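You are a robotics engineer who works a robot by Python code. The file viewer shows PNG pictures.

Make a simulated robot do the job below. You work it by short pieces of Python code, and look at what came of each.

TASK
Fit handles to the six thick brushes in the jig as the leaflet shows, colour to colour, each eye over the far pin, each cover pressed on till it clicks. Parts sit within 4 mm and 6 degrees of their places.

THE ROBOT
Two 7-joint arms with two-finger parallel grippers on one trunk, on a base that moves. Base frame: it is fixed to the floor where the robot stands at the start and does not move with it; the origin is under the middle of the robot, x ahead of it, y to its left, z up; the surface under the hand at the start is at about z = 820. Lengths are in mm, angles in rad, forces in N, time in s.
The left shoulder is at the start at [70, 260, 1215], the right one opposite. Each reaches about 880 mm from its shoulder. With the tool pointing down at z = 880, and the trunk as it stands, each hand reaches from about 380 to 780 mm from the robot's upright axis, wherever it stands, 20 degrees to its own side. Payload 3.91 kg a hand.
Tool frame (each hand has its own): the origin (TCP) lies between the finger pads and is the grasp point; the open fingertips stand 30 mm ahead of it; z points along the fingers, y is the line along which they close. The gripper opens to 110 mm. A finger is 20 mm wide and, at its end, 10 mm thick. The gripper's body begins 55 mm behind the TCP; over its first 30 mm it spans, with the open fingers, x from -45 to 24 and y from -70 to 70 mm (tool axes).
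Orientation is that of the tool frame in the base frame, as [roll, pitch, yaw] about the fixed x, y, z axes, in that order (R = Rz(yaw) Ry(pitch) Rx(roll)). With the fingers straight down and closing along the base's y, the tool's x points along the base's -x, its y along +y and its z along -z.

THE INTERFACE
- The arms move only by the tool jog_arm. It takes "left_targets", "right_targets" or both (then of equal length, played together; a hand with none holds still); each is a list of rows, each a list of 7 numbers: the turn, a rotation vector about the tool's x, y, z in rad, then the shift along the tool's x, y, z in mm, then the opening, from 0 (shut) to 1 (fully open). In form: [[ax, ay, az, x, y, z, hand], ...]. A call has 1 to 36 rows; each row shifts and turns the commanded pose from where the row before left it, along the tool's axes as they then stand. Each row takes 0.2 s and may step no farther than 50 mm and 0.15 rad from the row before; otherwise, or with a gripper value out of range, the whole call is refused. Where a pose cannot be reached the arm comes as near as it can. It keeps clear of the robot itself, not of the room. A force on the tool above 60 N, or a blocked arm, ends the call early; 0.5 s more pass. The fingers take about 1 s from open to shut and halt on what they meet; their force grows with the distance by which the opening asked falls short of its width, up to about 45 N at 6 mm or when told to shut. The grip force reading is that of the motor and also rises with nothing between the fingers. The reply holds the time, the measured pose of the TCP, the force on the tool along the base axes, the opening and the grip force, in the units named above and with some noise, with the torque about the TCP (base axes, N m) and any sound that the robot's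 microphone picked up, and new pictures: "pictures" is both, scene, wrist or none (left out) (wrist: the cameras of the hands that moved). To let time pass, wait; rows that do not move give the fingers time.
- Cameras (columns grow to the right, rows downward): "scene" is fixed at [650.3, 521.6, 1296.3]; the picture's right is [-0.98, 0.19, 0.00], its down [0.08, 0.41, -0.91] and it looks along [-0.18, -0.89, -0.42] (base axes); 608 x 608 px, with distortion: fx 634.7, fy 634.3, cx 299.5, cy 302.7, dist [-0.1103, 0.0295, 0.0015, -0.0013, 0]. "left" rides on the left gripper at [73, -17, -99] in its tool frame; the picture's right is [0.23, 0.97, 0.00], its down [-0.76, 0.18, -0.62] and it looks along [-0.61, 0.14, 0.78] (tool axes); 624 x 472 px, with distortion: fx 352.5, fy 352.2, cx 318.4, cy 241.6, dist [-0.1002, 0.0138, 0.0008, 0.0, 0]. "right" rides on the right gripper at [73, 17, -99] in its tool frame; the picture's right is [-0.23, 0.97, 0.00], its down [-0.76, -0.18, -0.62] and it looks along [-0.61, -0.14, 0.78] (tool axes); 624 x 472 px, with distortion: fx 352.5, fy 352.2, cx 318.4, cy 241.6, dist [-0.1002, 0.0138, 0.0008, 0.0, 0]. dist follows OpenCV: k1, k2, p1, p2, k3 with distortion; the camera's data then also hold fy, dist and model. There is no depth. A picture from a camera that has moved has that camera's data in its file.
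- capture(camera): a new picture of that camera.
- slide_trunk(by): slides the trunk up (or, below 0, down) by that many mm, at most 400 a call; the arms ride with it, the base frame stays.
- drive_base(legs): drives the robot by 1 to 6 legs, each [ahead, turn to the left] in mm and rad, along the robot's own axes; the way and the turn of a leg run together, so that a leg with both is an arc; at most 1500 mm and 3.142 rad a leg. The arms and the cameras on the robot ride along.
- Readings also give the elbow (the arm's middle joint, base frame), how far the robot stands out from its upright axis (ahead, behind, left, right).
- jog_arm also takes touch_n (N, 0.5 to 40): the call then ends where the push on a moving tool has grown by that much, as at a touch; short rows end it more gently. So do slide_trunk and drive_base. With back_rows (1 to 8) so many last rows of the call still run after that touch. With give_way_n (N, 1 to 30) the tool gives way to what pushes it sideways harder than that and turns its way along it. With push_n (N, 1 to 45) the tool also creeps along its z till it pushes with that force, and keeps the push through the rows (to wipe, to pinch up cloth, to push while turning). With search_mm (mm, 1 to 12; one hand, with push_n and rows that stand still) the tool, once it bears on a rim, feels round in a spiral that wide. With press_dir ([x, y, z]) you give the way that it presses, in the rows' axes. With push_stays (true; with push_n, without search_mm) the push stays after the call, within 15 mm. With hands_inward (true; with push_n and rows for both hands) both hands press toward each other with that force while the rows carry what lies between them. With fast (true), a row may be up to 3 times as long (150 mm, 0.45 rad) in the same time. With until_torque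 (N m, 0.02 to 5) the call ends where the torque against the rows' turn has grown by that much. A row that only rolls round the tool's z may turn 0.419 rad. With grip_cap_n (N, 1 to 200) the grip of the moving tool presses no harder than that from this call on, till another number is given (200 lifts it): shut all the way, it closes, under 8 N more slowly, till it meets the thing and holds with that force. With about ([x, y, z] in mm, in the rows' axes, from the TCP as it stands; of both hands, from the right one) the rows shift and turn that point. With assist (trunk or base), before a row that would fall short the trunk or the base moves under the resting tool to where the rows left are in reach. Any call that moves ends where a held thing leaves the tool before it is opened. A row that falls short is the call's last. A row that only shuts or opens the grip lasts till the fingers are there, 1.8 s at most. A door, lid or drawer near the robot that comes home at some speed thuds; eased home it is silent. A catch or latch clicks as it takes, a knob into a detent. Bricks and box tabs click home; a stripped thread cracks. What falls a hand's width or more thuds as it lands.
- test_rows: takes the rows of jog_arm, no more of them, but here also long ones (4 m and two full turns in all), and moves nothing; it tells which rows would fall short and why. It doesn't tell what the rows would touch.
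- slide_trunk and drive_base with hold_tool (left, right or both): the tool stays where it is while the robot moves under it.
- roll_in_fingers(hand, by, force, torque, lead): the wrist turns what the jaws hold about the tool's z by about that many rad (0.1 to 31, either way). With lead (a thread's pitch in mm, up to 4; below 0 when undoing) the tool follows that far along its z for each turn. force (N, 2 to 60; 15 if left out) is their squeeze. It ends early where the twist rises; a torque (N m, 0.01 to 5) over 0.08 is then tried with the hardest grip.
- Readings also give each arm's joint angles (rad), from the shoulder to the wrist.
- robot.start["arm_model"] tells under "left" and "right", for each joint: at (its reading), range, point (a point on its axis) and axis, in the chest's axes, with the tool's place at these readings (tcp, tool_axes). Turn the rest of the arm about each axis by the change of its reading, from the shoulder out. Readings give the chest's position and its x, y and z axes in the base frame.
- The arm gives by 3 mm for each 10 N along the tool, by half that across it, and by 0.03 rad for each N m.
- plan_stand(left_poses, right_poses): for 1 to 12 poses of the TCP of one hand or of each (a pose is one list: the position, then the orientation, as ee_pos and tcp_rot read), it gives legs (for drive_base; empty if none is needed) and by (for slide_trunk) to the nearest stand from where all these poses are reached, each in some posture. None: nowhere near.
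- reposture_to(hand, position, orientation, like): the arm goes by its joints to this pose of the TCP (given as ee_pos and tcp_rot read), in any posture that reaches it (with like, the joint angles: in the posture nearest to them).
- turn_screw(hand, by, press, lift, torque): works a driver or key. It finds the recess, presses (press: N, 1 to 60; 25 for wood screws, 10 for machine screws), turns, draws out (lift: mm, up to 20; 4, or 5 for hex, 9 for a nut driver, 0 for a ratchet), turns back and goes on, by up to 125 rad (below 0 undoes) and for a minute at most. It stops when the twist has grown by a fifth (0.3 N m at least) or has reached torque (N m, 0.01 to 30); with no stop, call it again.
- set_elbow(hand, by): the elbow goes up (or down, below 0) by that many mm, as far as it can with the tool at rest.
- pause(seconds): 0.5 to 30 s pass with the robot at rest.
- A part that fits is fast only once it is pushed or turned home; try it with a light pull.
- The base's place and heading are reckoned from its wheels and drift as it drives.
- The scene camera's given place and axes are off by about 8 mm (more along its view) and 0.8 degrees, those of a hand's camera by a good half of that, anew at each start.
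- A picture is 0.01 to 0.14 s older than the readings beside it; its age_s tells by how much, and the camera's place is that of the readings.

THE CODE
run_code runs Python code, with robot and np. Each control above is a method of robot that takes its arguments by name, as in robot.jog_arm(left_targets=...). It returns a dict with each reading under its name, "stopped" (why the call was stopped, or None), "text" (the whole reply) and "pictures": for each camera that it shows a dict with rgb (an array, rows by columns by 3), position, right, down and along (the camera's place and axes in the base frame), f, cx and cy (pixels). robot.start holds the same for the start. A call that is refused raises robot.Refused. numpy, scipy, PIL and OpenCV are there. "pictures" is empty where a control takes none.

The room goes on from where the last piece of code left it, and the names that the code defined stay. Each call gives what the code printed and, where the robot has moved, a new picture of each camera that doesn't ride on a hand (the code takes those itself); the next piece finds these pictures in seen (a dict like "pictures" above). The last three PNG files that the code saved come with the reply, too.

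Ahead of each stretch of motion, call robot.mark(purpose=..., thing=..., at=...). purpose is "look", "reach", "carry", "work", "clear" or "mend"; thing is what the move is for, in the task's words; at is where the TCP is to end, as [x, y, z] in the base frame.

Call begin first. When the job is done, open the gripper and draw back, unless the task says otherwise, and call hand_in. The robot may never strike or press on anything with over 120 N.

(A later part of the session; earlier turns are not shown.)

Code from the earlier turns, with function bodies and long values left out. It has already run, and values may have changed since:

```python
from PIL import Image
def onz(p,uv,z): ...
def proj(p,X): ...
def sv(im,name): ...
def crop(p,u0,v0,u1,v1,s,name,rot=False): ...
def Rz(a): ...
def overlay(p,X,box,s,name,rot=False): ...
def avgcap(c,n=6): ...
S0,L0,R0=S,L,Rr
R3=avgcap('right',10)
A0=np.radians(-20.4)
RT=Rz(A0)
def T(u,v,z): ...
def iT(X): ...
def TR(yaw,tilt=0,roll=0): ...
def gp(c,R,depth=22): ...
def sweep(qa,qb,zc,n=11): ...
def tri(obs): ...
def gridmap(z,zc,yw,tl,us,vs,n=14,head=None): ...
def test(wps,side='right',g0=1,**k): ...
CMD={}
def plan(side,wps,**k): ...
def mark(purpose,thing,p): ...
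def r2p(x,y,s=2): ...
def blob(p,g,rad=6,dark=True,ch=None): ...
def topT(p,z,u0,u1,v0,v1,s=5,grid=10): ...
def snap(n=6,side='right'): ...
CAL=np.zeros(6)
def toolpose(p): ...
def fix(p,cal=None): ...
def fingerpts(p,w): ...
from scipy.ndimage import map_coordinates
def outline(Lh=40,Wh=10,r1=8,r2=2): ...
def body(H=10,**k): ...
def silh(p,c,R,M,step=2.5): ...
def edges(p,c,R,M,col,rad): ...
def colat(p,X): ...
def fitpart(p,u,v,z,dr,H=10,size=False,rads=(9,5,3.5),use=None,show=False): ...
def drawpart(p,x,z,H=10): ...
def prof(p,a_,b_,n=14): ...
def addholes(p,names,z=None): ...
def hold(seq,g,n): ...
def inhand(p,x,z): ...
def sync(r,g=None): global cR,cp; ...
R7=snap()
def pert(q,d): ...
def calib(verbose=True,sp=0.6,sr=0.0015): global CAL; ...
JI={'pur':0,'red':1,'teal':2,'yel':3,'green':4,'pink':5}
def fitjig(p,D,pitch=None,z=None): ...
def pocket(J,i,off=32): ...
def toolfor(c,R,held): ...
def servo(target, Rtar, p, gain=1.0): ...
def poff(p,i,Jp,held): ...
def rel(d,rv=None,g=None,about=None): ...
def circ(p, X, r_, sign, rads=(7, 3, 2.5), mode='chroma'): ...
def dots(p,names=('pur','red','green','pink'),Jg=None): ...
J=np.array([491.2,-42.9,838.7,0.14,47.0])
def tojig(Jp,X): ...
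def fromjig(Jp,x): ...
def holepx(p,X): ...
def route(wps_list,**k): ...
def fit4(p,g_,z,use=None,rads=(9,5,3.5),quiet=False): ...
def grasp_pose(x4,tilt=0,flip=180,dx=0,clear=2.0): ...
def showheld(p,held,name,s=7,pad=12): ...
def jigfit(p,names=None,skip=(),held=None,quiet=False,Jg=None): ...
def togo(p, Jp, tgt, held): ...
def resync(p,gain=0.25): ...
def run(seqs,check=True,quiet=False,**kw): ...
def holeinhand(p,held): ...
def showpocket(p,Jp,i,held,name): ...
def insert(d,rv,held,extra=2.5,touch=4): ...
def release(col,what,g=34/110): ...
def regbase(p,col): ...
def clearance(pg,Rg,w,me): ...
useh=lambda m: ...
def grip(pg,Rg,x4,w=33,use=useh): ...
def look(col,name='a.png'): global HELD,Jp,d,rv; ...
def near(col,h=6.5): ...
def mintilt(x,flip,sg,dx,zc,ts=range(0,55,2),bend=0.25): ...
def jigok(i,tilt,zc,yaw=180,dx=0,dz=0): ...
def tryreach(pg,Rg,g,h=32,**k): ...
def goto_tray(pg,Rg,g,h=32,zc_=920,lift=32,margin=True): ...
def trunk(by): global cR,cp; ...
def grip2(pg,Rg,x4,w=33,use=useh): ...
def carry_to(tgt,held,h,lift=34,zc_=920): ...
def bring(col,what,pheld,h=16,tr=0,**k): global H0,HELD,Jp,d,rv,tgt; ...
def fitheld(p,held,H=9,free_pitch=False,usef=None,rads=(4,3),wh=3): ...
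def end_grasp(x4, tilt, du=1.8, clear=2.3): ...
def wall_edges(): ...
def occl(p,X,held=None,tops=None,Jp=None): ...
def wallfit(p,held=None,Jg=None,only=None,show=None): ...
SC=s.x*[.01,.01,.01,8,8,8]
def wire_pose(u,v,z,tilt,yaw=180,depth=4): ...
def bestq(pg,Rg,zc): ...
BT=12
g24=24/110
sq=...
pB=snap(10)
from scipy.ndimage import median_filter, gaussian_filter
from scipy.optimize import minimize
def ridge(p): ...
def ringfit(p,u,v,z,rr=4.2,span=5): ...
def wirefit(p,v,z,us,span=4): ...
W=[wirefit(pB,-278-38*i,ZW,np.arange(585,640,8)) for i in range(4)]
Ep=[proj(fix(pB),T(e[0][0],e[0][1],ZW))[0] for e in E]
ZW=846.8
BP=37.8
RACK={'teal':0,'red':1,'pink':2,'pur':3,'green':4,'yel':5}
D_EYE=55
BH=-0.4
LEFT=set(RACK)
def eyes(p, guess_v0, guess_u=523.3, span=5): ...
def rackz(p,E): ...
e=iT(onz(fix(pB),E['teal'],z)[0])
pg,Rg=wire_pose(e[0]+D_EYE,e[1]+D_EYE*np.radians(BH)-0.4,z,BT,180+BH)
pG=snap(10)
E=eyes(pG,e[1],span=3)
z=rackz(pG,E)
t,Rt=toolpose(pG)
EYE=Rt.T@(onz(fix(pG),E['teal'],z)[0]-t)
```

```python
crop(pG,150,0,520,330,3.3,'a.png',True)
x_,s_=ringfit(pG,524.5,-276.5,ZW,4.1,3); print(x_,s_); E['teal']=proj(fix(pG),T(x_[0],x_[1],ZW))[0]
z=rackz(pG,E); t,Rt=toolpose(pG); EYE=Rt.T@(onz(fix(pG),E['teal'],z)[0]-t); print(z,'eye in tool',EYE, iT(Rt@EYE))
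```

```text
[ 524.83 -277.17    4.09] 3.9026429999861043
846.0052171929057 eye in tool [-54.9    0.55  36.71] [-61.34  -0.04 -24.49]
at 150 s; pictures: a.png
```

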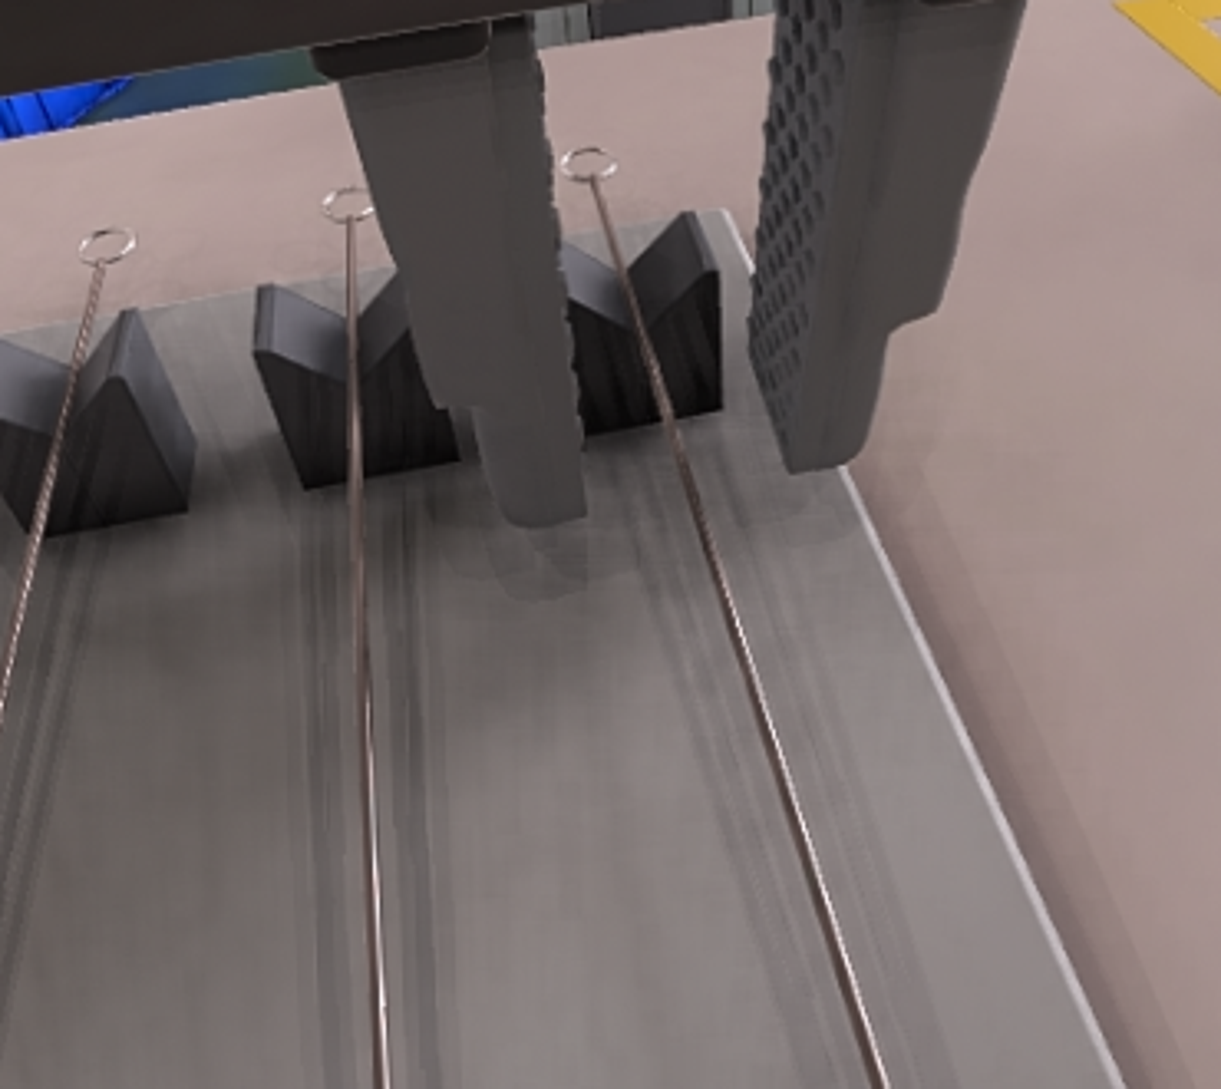

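```python
def brush_held(pG,EYE):
    t,Rt=toolpose(pG); Rb=Rt.T@Rz(A0+np.radians(BH)); xb=Rb[:,0]*[1,0,1]; xb/=np.linalg.norm(xb); yb=np.array([0,-1.,0]); 
    return np.array([EYE[0],-0.4,EYE[2]]),np.c_[xb,yb,np.cross(xb,yb)]
def wire_in_hand(p,HB):
    t,Rt=toolpose(p); e=t+Rt@HB[0]; dirv=Rt@HB[1][:,0]; q=fix(p); Rg_=ridge(p); out=[]; ss=np.arange(-3,3.01,0.1); yv=Rt@HB[1][:,1]
    for s in (74,82,90,98,106,114):
        X=np.array([e+dirv*(s+du)+yv*s_ for du in np.linspace(-3,3,9) for s_ in ss]); uu=proj(q,X)
        if uu[:,1].min()<1: continue
        I=gaussian_filter(map_coordinates(Rg_,[uu[:,1],uu[:,0]],order=1).reshape(9,-1).mean(0),3); w=np.clip(I-(0.5*I.max()+0.5*I.min()),0,None); out.append((w*ss).sum()/w.sum())
    return np.array(out)
HB=brush_held(pG,EYE); print(HB[1])
pc,Rc,g0=CMD['right']; r=run({'right':[(pc,Rc,g0),(pc,Rc,0)]})
p=snap(); print('wire offsets',wire_in_hand(p,HB)); resync(p,0)
def brush_tgt(col): return (PIN[col][0],47*JI[col]+PIN[col][1],0,9.8)
PIN={'teal':(43.4,-0.1),'pink':(43.3,0.25),'yel':(42.8,0.3),'green':(43.5,0.5),'pur':(43.4,-0.1),'red':(43.4,0.1)}
def carry_brush(col,h=14):
    tg=brush_tgt(col); pt,Rt=toolfor(fromjig(J,[tg[0],tg[1],tg[3]]),Rz(A0+np.radians(J[3])),HB); pc,Rc,_=CMD['right']
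    a_=iT(pc); b_=iT(pt); zt=b_[2]+36
    sq=route([[(pc+[0,0,26],Rc,0,13),(T(a_[0]+3,a_[1]+30,zt),Rc,0,30),(T(b_[0],b_[1]-25,zt),Rt,0,42),(pt+[0,0,h+12],Rt,0,20),(pt+[0,0,h],Rt,0,8)]])
    mark('carry',NAME[col]+' brush',pt); return run({'right':hold(sq,0,1)})
NAME={'teal':'teal','red':'red','pink':'pink','pur':'purple','green':'green','yel':'yellow'}
r=carry_brush('teal'); LEFT.discard('teal')
p=snap(8); print('wire offsets',wire_in_hand(p,HB)); Jp=wallfit(p,None,show='a.png'); Jh=jigfit(p,skip=('teal',)); tgt=brush_tgt('teal'); d,rv=togo(p,Jp,tgt,HB); togo(p,Jh,tgt,HB)
S_a=avgcap('scene',12); overlay(S_a,None,(140,340,360,430),6,'b.png')
```

```text
[[ 0.98  0.   -0.21]
 [-0.   -1.   -0.  ]
 [-0.21  0.   -0.98]]
right 1 rows t 150.8 at [ 583.9 -276.2  871. ] err [-0.7  1.7 -1.1] [ 0.2   0.03 -0.04] F [-0.1 -0.   0.2] grip 0.2 34.7 q [ 1.32  1.06 -2.12  2.22 -0.96 -0.33  0.06] el [ 715. -465. 1248.] chest 1318.7
wire offsets [1.73 1.58 1.54 1.31 1.17 1.05]
16 every row is in reach
right 17 rows t 154.6 at [592.1  52.6 887.2] err [-3.6  1.7  0.2] [ 0.2  -0.09 -0.01] F [ 0.9 -0.1  0. ] grip 0.2 35.0 q [ 1.41  0.22 -1.96  1.55 -1.07  0.04  0.36] el [ 707. -151. 1249.] chest 1320.4
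wire offsets [-1.3  -0.4  -2.47  2.03  2.85  2.91]
walls [490.28 -42.81 837.98   0.19  -0.01] n 108 med 0.06
bad hole_red 3.2 0.53
jig [490.15 -43.25 837.79   0.06] ['hole_pink', 'hole_green', 'hole_pur'] res px 0.46
to go [  0.22  -1.05 -14.8 ] turn [-0.21  0.09  0.02]
to go [  0.29  -1.58 -14.99] turn [-0.21  0.09 -0.11]
at 155 s; pictures: scene, a.png, b.png
```

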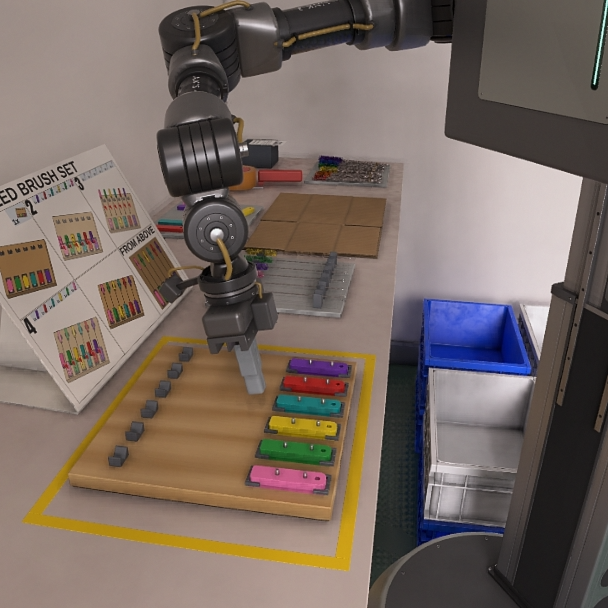

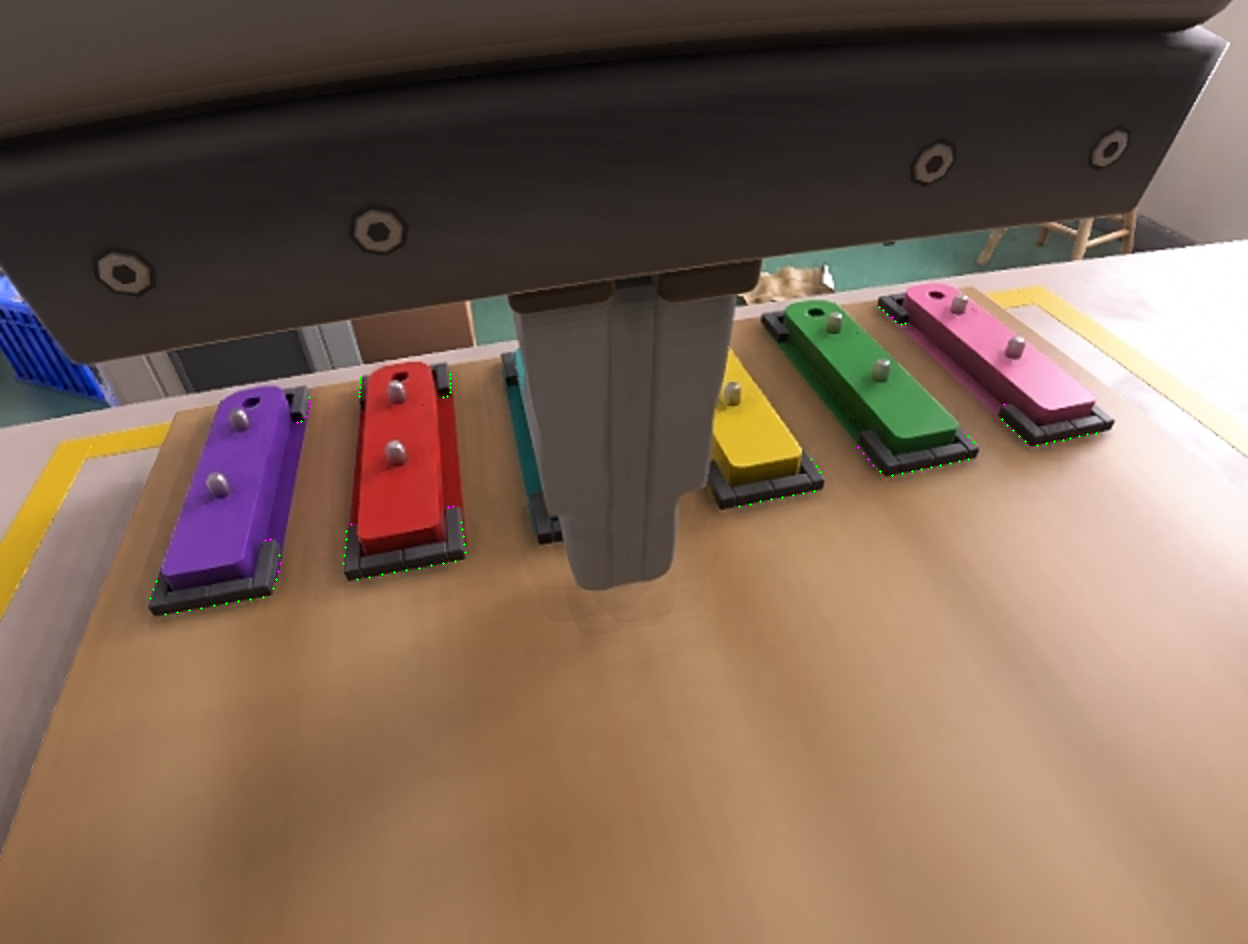

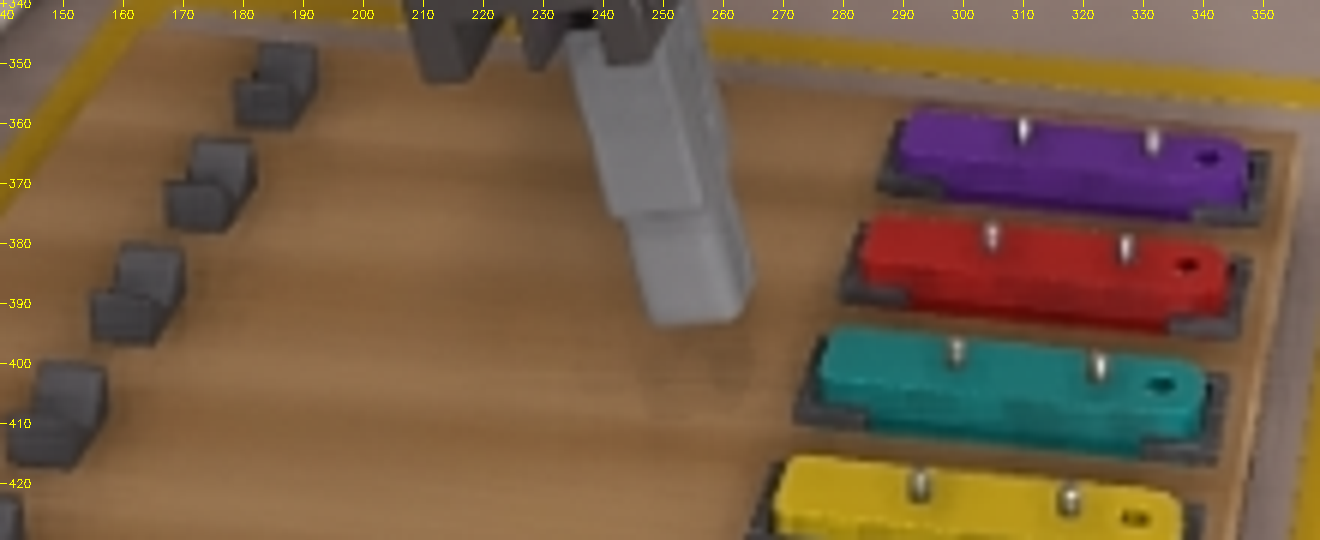

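```python
import inspect
sc_=robot.capture(camera='scene')['pictures']['scene']
Image.fromarray(sc_['rgb']).resize((1216,1216),Image.BICUBIC).save('s.png')
pr=snap()
Image.fromarray(pr['rgb'][::-1,::-1]).resize((1248,944),Image.BICUBIC).save('r.png')
pl=robot.capture(camera='left')['pictures']['left']
Image.fromarray(pl['rgb']).save('l.png')
```

```text
at 155 s; pictures: s.png, r.png, l.png
```

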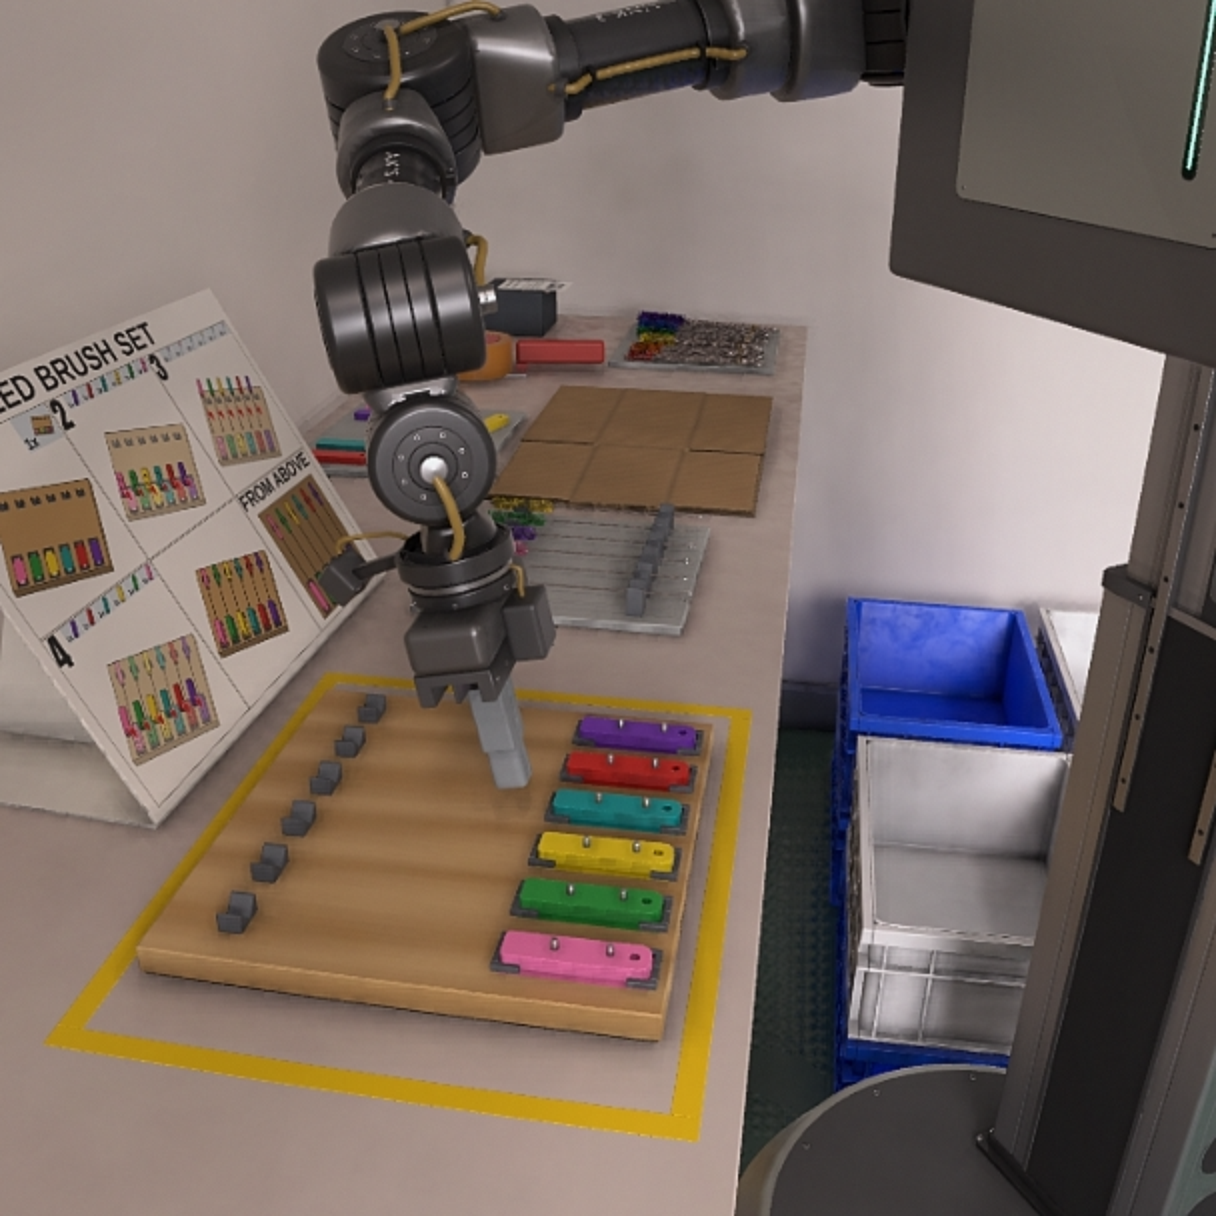

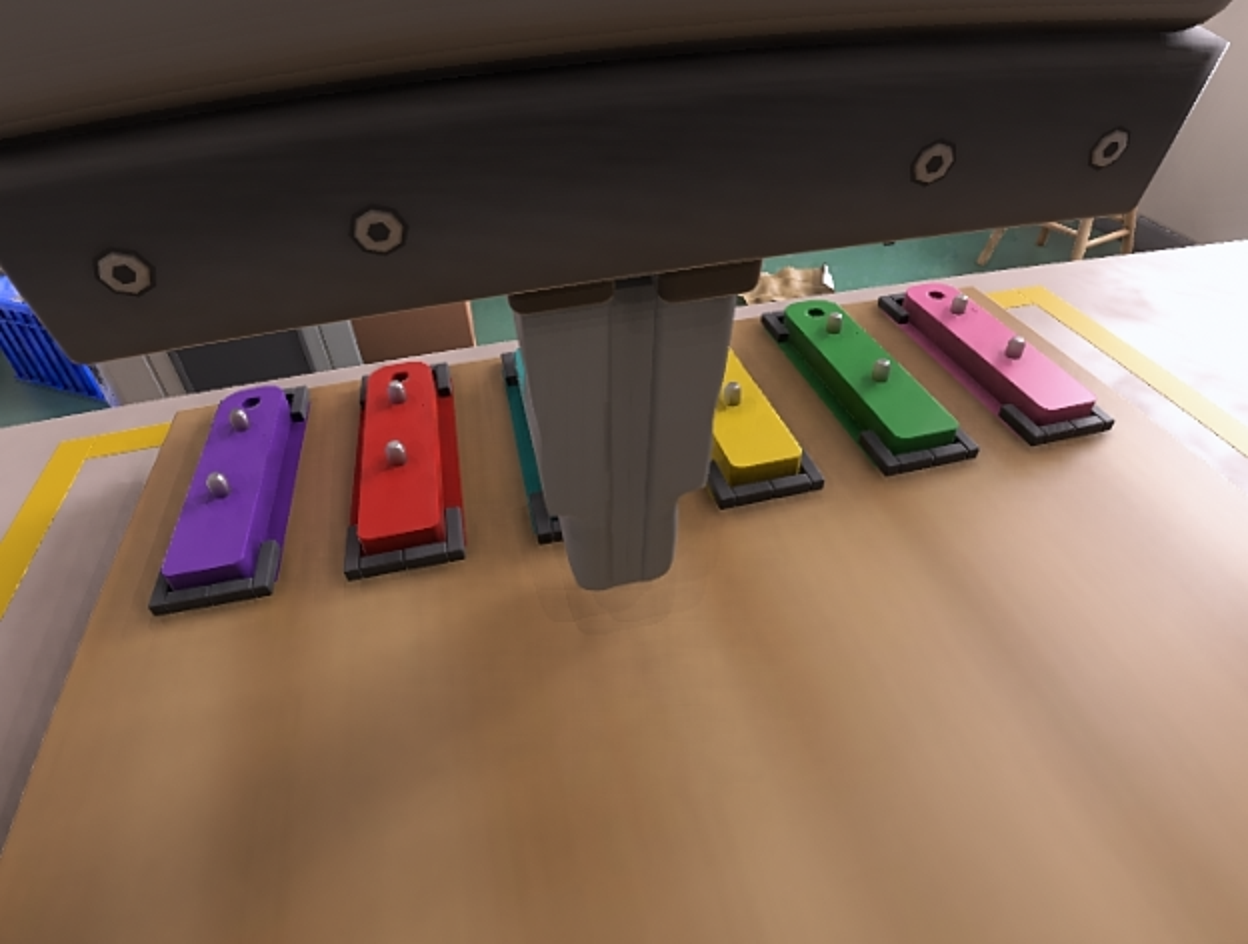

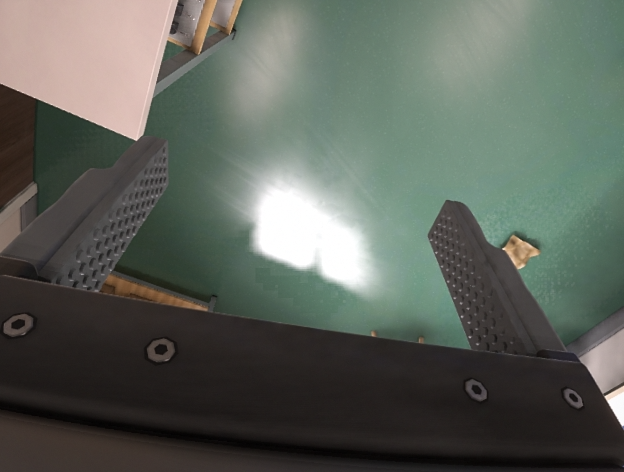

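```python
sc_=avgcap('scene',16)
im=Image.fromarray(sc_['rgb']).crop((240,235,370,330)).resize((1300,950),Image.BICUBIC); im.save('s.png')
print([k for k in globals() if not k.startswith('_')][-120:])
```

```text
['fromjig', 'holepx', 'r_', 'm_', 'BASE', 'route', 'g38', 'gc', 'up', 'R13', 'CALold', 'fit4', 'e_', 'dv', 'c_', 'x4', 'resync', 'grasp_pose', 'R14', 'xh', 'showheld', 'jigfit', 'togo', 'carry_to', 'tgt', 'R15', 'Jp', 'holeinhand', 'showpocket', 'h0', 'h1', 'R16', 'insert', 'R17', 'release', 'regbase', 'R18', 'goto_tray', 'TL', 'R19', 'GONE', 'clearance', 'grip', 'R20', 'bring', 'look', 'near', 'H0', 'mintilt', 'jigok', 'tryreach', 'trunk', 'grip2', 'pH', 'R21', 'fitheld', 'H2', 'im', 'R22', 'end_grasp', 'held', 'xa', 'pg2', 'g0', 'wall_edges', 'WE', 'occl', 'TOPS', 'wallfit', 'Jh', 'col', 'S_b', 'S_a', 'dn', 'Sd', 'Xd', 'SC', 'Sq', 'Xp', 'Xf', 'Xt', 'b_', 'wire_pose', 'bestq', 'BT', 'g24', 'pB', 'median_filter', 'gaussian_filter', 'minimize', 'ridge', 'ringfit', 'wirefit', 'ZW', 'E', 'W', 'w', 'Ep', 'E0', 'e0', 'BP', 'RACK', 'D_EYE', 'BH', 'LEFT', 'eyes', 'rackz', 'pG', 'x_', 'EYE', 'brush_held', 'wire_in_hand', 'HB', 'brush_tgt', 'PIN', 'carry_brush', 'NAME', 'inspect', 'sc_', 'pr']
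at 155 s; pictures: s.png
```

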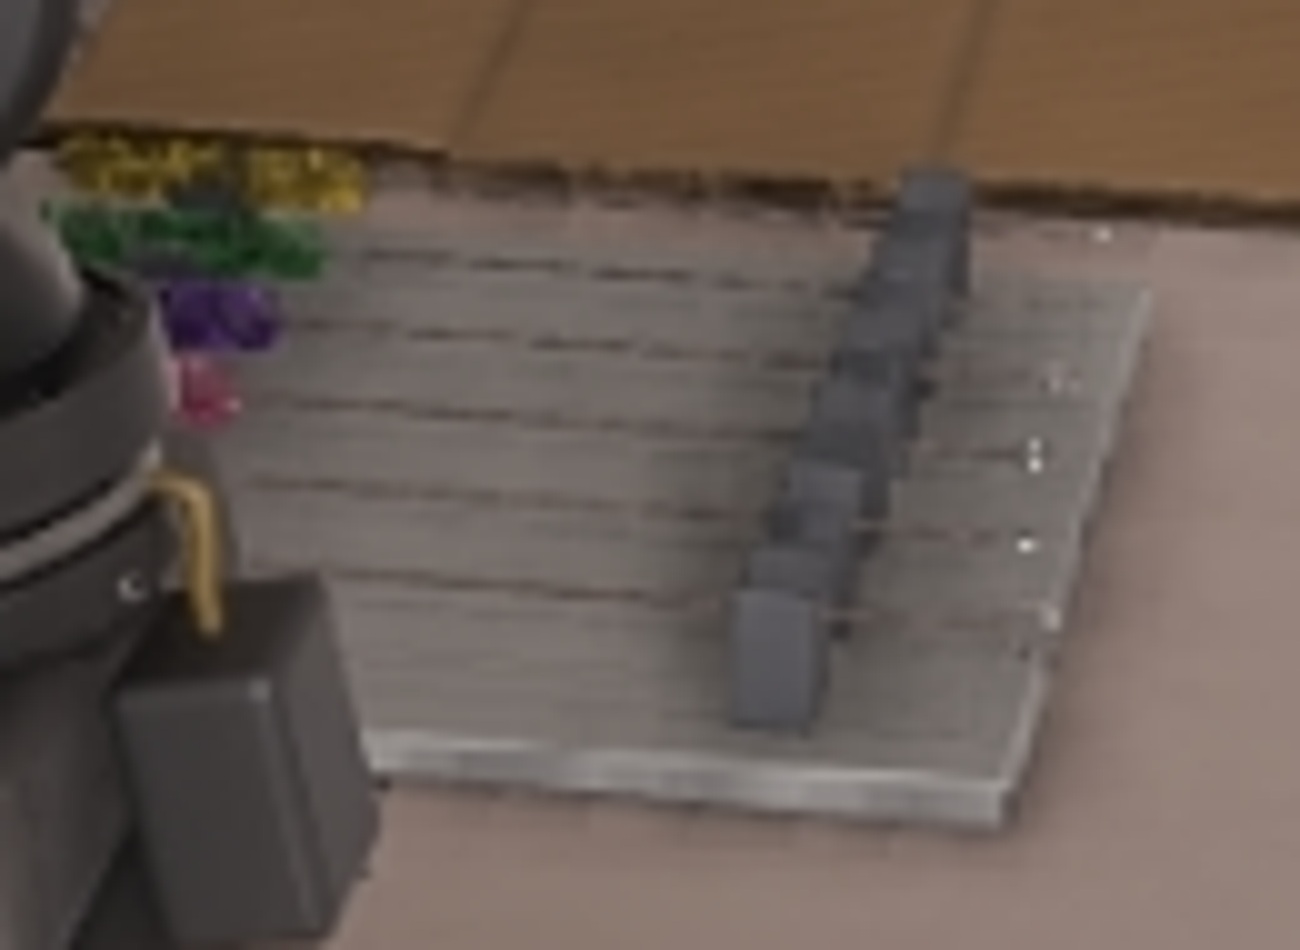

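```python
LEFT.add('teal')
for k,v in list(globals().items()):
    if isinstance(v,dict) and 'rgb' in v and v['rgb'].shape[0]==472:
        try:
            t,Rt=toolpose(v); print(k,iT(t).round(1),iT(Rt[:,2]).round(2))
        except Exception as e: print(k,e)
print(CAL, SC)
```

```text
p [594.5  52.  887.2] [-0.21  0.   -0.98]
L [ 305.6   83.  1077.8] [ 0.  0. -1.]
pp [522.2  49.4 870.4] [-0. -0. -1.]
Rr [ 500.1 -297.6 1163. ] [-0.  0. -1.]
L0 [ 305.6   83.  1077.8] [ 0.  0. -1.]
R0 [ 500.1 -297.6 1163. ] [-0.  0. -1.]
L1 [ 331.  -400.2 1076.5] [-0.  0. -1.]
R1 [  52.5 -722.9 1162. ] [-0. -0. -1.]
L2 [ 432.5 -325.1 1077. ] [ 0. -0. -1.]
R2 [ 295.6 -729.9 1163.3] [ 0. -0. -1.]
q [524.3  48.3 867. ] [-0.   -0.01 -1.  ]
L3 [ 441.8   11.8 1076.6] [ 0.  0. -1.]
R3 [ 724.9 -309.6 1162.2] [ 0. -0. -1.]
R4 [ 863.8 -664.   964.3] [-0.  0. -1.]
R5 [ 862.7 -643.2  887.4] [-0.  0. -1.]
R6 [ 864.7 -642.7  858.4] [-0.  0. -1.]
pl [ 253.3  400.1 1198.5] [ 0.  0. -1.]
R7 [ 805.3 -560.3  924.2] [-0.  0. -1.]
R8 [526.3  48.3 906. ] [-0. -0. -1.]
R9 [521.5  49.8 886.4] [-0. -0. -1.]
R10 [522.1  51.7 875. ] [-0. -0. -1.]
R11 [520.3  51.3 870.5] [-0. -0. -1.]
R12 [522.2  49.4 870.4] [-0. -0. -1.]
R13 [ 850.1 -705.6  889.2] [-0.  0. -1.]
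R14 [ 848.9 -702.1  860.4] [-0.  0. -1.]
R15 [518.  191.  885.9] [ 0. -0. -1.]
R16 [523.8 190.9 877.6] [-0. -0. -1.]
R17 [523.4 192.2 870.5] [-0. -0. -1.]
R18 [523.4 192.5 870.3] [-0. -0. -1.]
R19 [ 892.2 -757.9  892.9] [ 0.24 -0.01 -0.97]
R20 [ 883.  -758.3  861. ] [ 0.24 -0.01 -0.97]
pH [ 997.1 -732.2  860.8] [ 0.5   0.   -0.86]
R21 [ 927.3 -726.1  892.4] [ 0.31  0.04 -0.95]
R22 [539.3 -44.3 873.5] [-0.31 -0.   -0.95]
pB [ 582.6 -280.8  911.9] [-0.21  0.   -0.98]
pG [ 585.  -277.   870.5] [-0.21  0.   -0.98]
pr [594.5  52.  887.2] [-0.21  0.   -0.98]
[0.   0.01 0.   2.15 0.22 3.4 ] [ 0.01  0.    0.01 -6.68 -0.5  -1.09]
at 155 s; pictures: none, as the robot has not moved
```

```python
np.set_printoptions(precision=3,suppress=True)
Image.fromarray(pB['rgb']).resize((1248,944),Image.BICUBIC).save('a.png')
Image.fromarray(pG['rgb']).resize((1248,944),Image.BICUBIC).save('b.png')
print(CAL,SC)
Sq=pert(sc_,SC)
X=np.array([T(u,-277.1-37.8*i-0.007*(u-523),846.8) for i in range(6) for u in (523.4,540,580,600,620,640,660)])
overlay(Sq,X,(240,235,370,330),10,'c.png');
```

```text
[0.001 0.007 0.001 2.149 0.222 3.404] [ 0.006  0.003  0.009 -6.678 -0.496 -1.091]
at 155 s; pictures: a.png, b.png, c.png
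```

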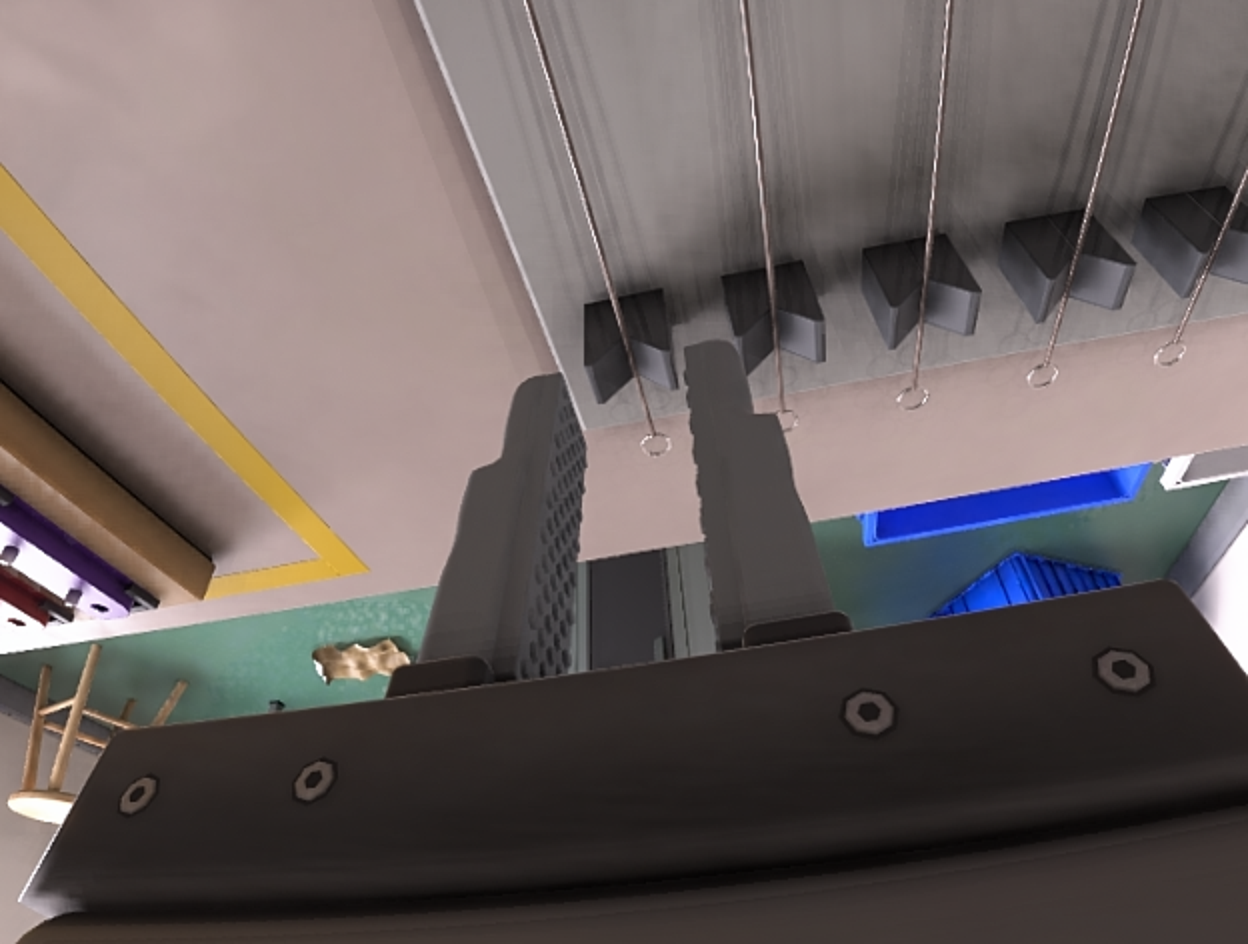

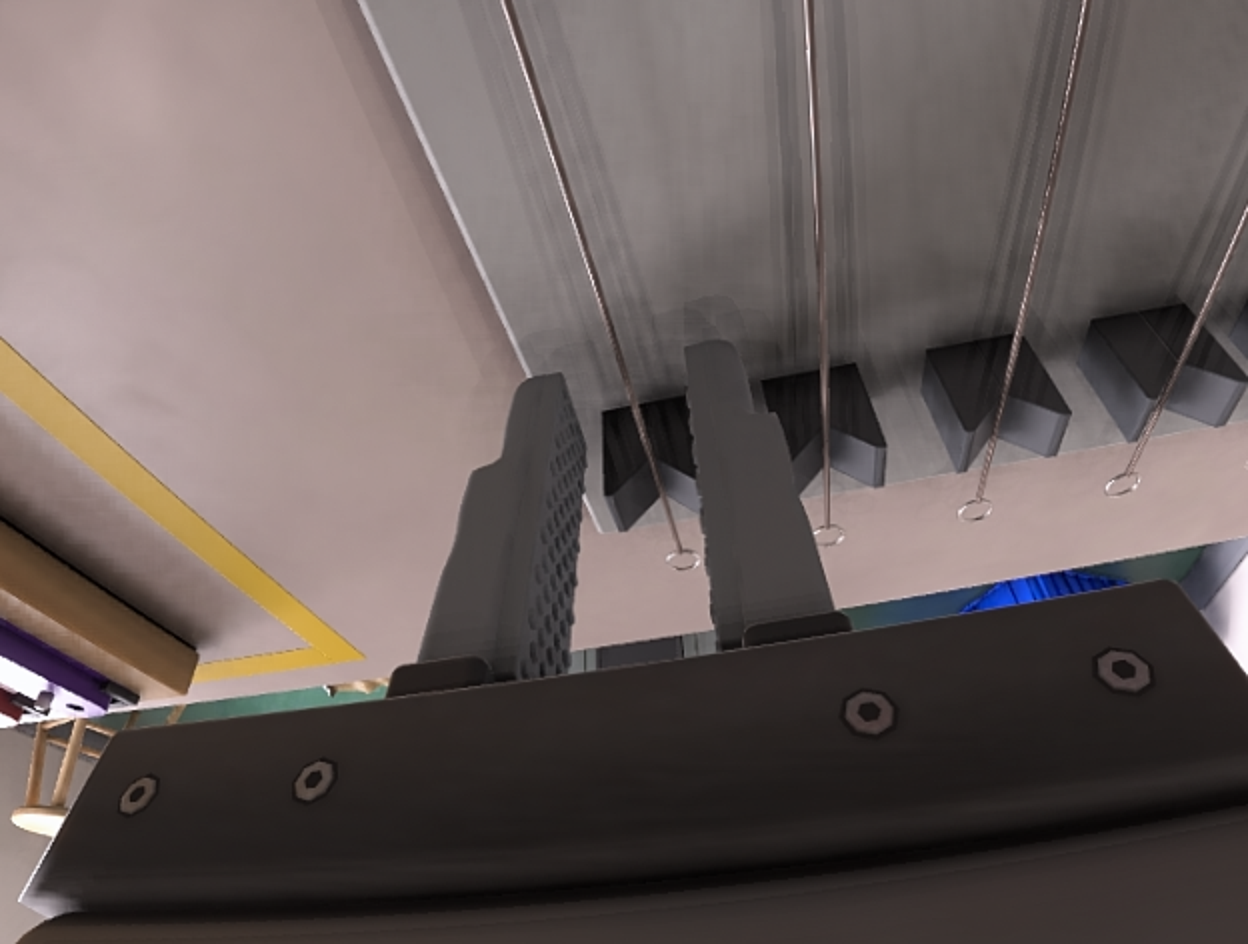

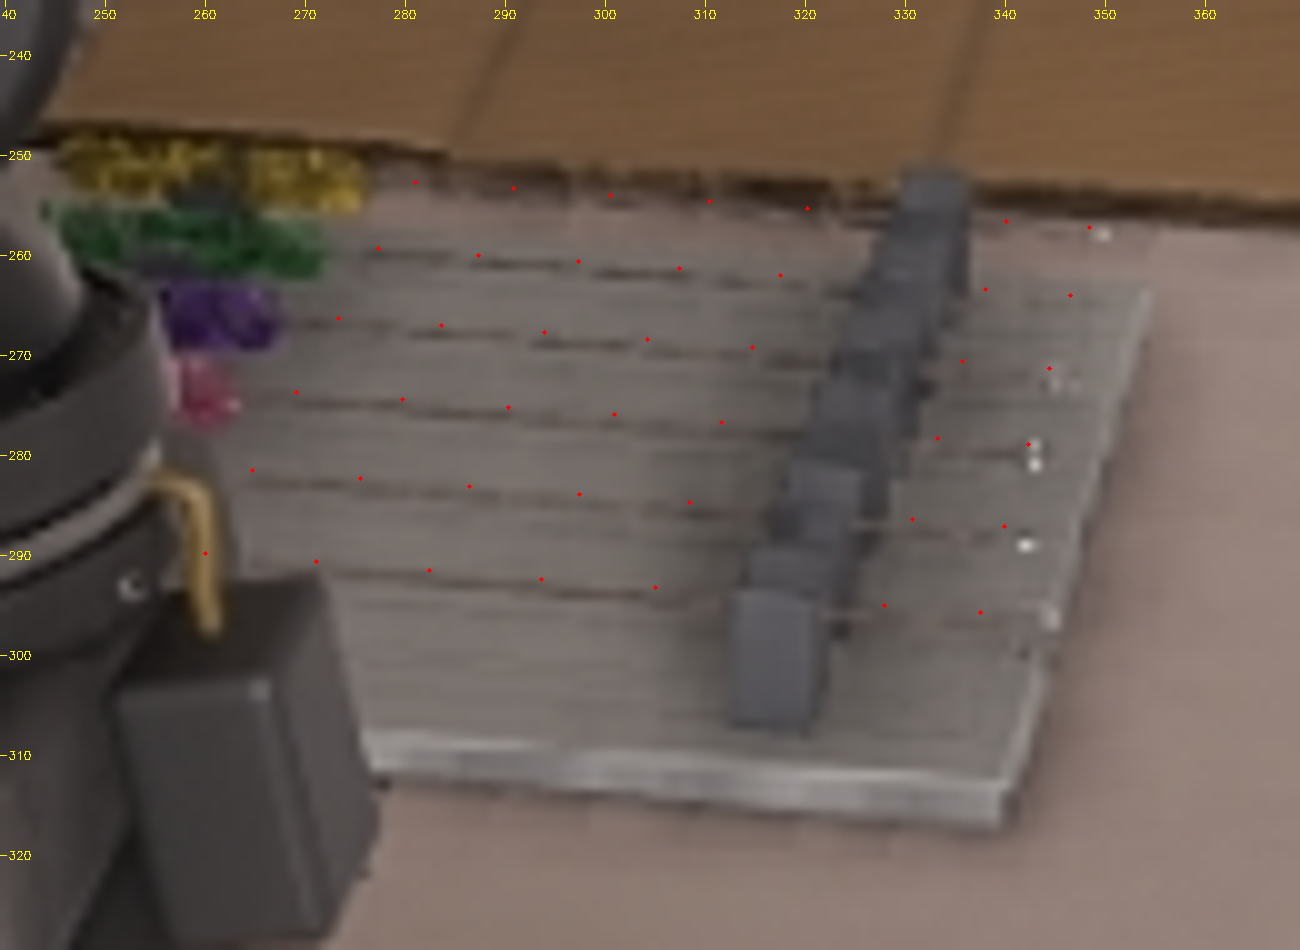

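```python
print('before closing',wire_in_hand(pG,HB), HB)
for p_ in (pB,pG):
    print('cam',iT(fix(p_)['position']))
    for i in range(5):
        W_=wirefit(p_,-277.4-37.8*i,846.8,[575,590,605,620,635])
        print(i,W_.round(2).tolist())
    for i in range(5):
        try: print('  eye',i,ringfit(p_,523.4-0.24*i,-277.1-37.8*i,846.8,4.1,3))
        except Exception as e: print(e)
```

```text
before closing [-1.126 -0.98  -1.041 -0.953 -0.99  -0.993] (array([-54.899,  -0.4  ,  36.71 ]), array([[ 0.978,  0.   , -0.208],
       [-0.   , -1.   , -0.   ],
       [-0.208,  0.   , -0.978]]))
cam [ 676.175 -298.181  989.52 ]
0 [[575.0, -277.35], [590.0, -277.7], [605.0, -277.79], [620.0, -277.92], [635.0, -278.01]]
1 [[575.0, -315.21], [590.0, -315.03], [605.0, -315.52], [620.0, -315.72]]
2 [[575.0, -353.06], [590.0, -352.98], [605.0, -353.3], [620.0, -353.49]]
3 [[575.0, -390.73], [590.0, -390.85], [605.0, -391.08]]
4 []
  eye 0 (array([ 523.423, -277.122,    4.102]), np.float64(4.020501962559825))
  eye 1 (array([ 523.293, -314.63 ,    4.376]), np.float64(1.9260650657029994))
  eye 2 (array([ 522.935, -352.786,    4.101]), np.float64(3.709279729224975))
  eye 3 (array([ 522.673, -390.543,    4.083]), np.float64(3.8284452632037294))
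  eye 4 (array([ 522.515, -428.225,    4.162]), np.float64(3.906984481564626))
cam [ 678.225 -295.091  948.323]
0 [[575.0, -277.42], [590.0, -277.62], [605.0, -277.83], [620.0, -277.88], [635.0, -278.01]]
1 [[575.0, -315.08], [590.0, -315.58], [605.0, -315.09], [620.0, -315.39], [635.0, -315.51]]
2 [[575.0, -352.67], [590.0, -352.59], [605.0, -352.87], [620.0, -352.63], [635.0, -353.18]]
3 [[575.0, -390.29]]
4 []
  eye 0 (array([ 524.822, -277.162,    4.079]), np.float64(3.9025198227198548))
  eye 1 (array([ 524.886, -315.1  ,    3.685]), np.float64(3.2076757381761802))
  eye 2 (array([ 524.328, -352.095,    4.043]), np.float64(3.6974619225285528))
  eye 3 (array([ 523.753, -389.713,    4.058]), np.float64(4.149419603825561))
  eye 4 (array([ 523.495, -426.443,    3.994]), np.float64(0.4960112023636738))
at 155 s; pictures: none, as the robot has not moved
```

```python
for nm in ['R0','R3','R7','L1','L2','L3','R2','R8']:
    p_=globals()[nm]; q=fix(p_) if nm[0]=='R' else p_
    X=np.array([T(u,-277.5-37.8*i,845) for i in range(6) for u in (523,600,650)]); uu=proj(q,X)
    print(nm,iT(q['position']).round(),uu.min(0).round(),uu.max(0).round(), p_['age_s'] if 'age_s' in p_ else '')
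Image.fromarray(R3['rgb']).resize((1248,944),Image.BICUBIC).save('a.png')
Image.fromarray(R0['rgb']).resize((1248,944),Image.BICUBIC).save('b.png')
Image.fromarray(R7['rgb']).resize((1248,944),Image.BICUBIC).save('c.png')
```

```text
R0 [ 424. -308. 1259.] [162.  65.] [331. 183.] 0.041
R3 [ 653. -338. 1258.] [-10000. -10000.] [437.   1.] 0.017
R7 [ 834. -632. 1020.] [351. 323.] [562. 436.] 0.019
L1 [ 269. -358. 1176.] [362. 170.] [541. 305.] 0.03
L2 [ 359. -309. 1176.] [209. 157.] [393. 274.] 0.02
L3 [ 391.  -44. 1175.] [-10000. -10000.] [-64.   8.] 0.034
R2 [ 235. -682. 1259.] [-10000. -10000.] [769. 164.] 0.036
R8 [ 601.   30. 1001.] [-10000. -10000.] [-10000. -10000.] 0.045
at 155 s; pictures: a.png, b.png, c.png
```

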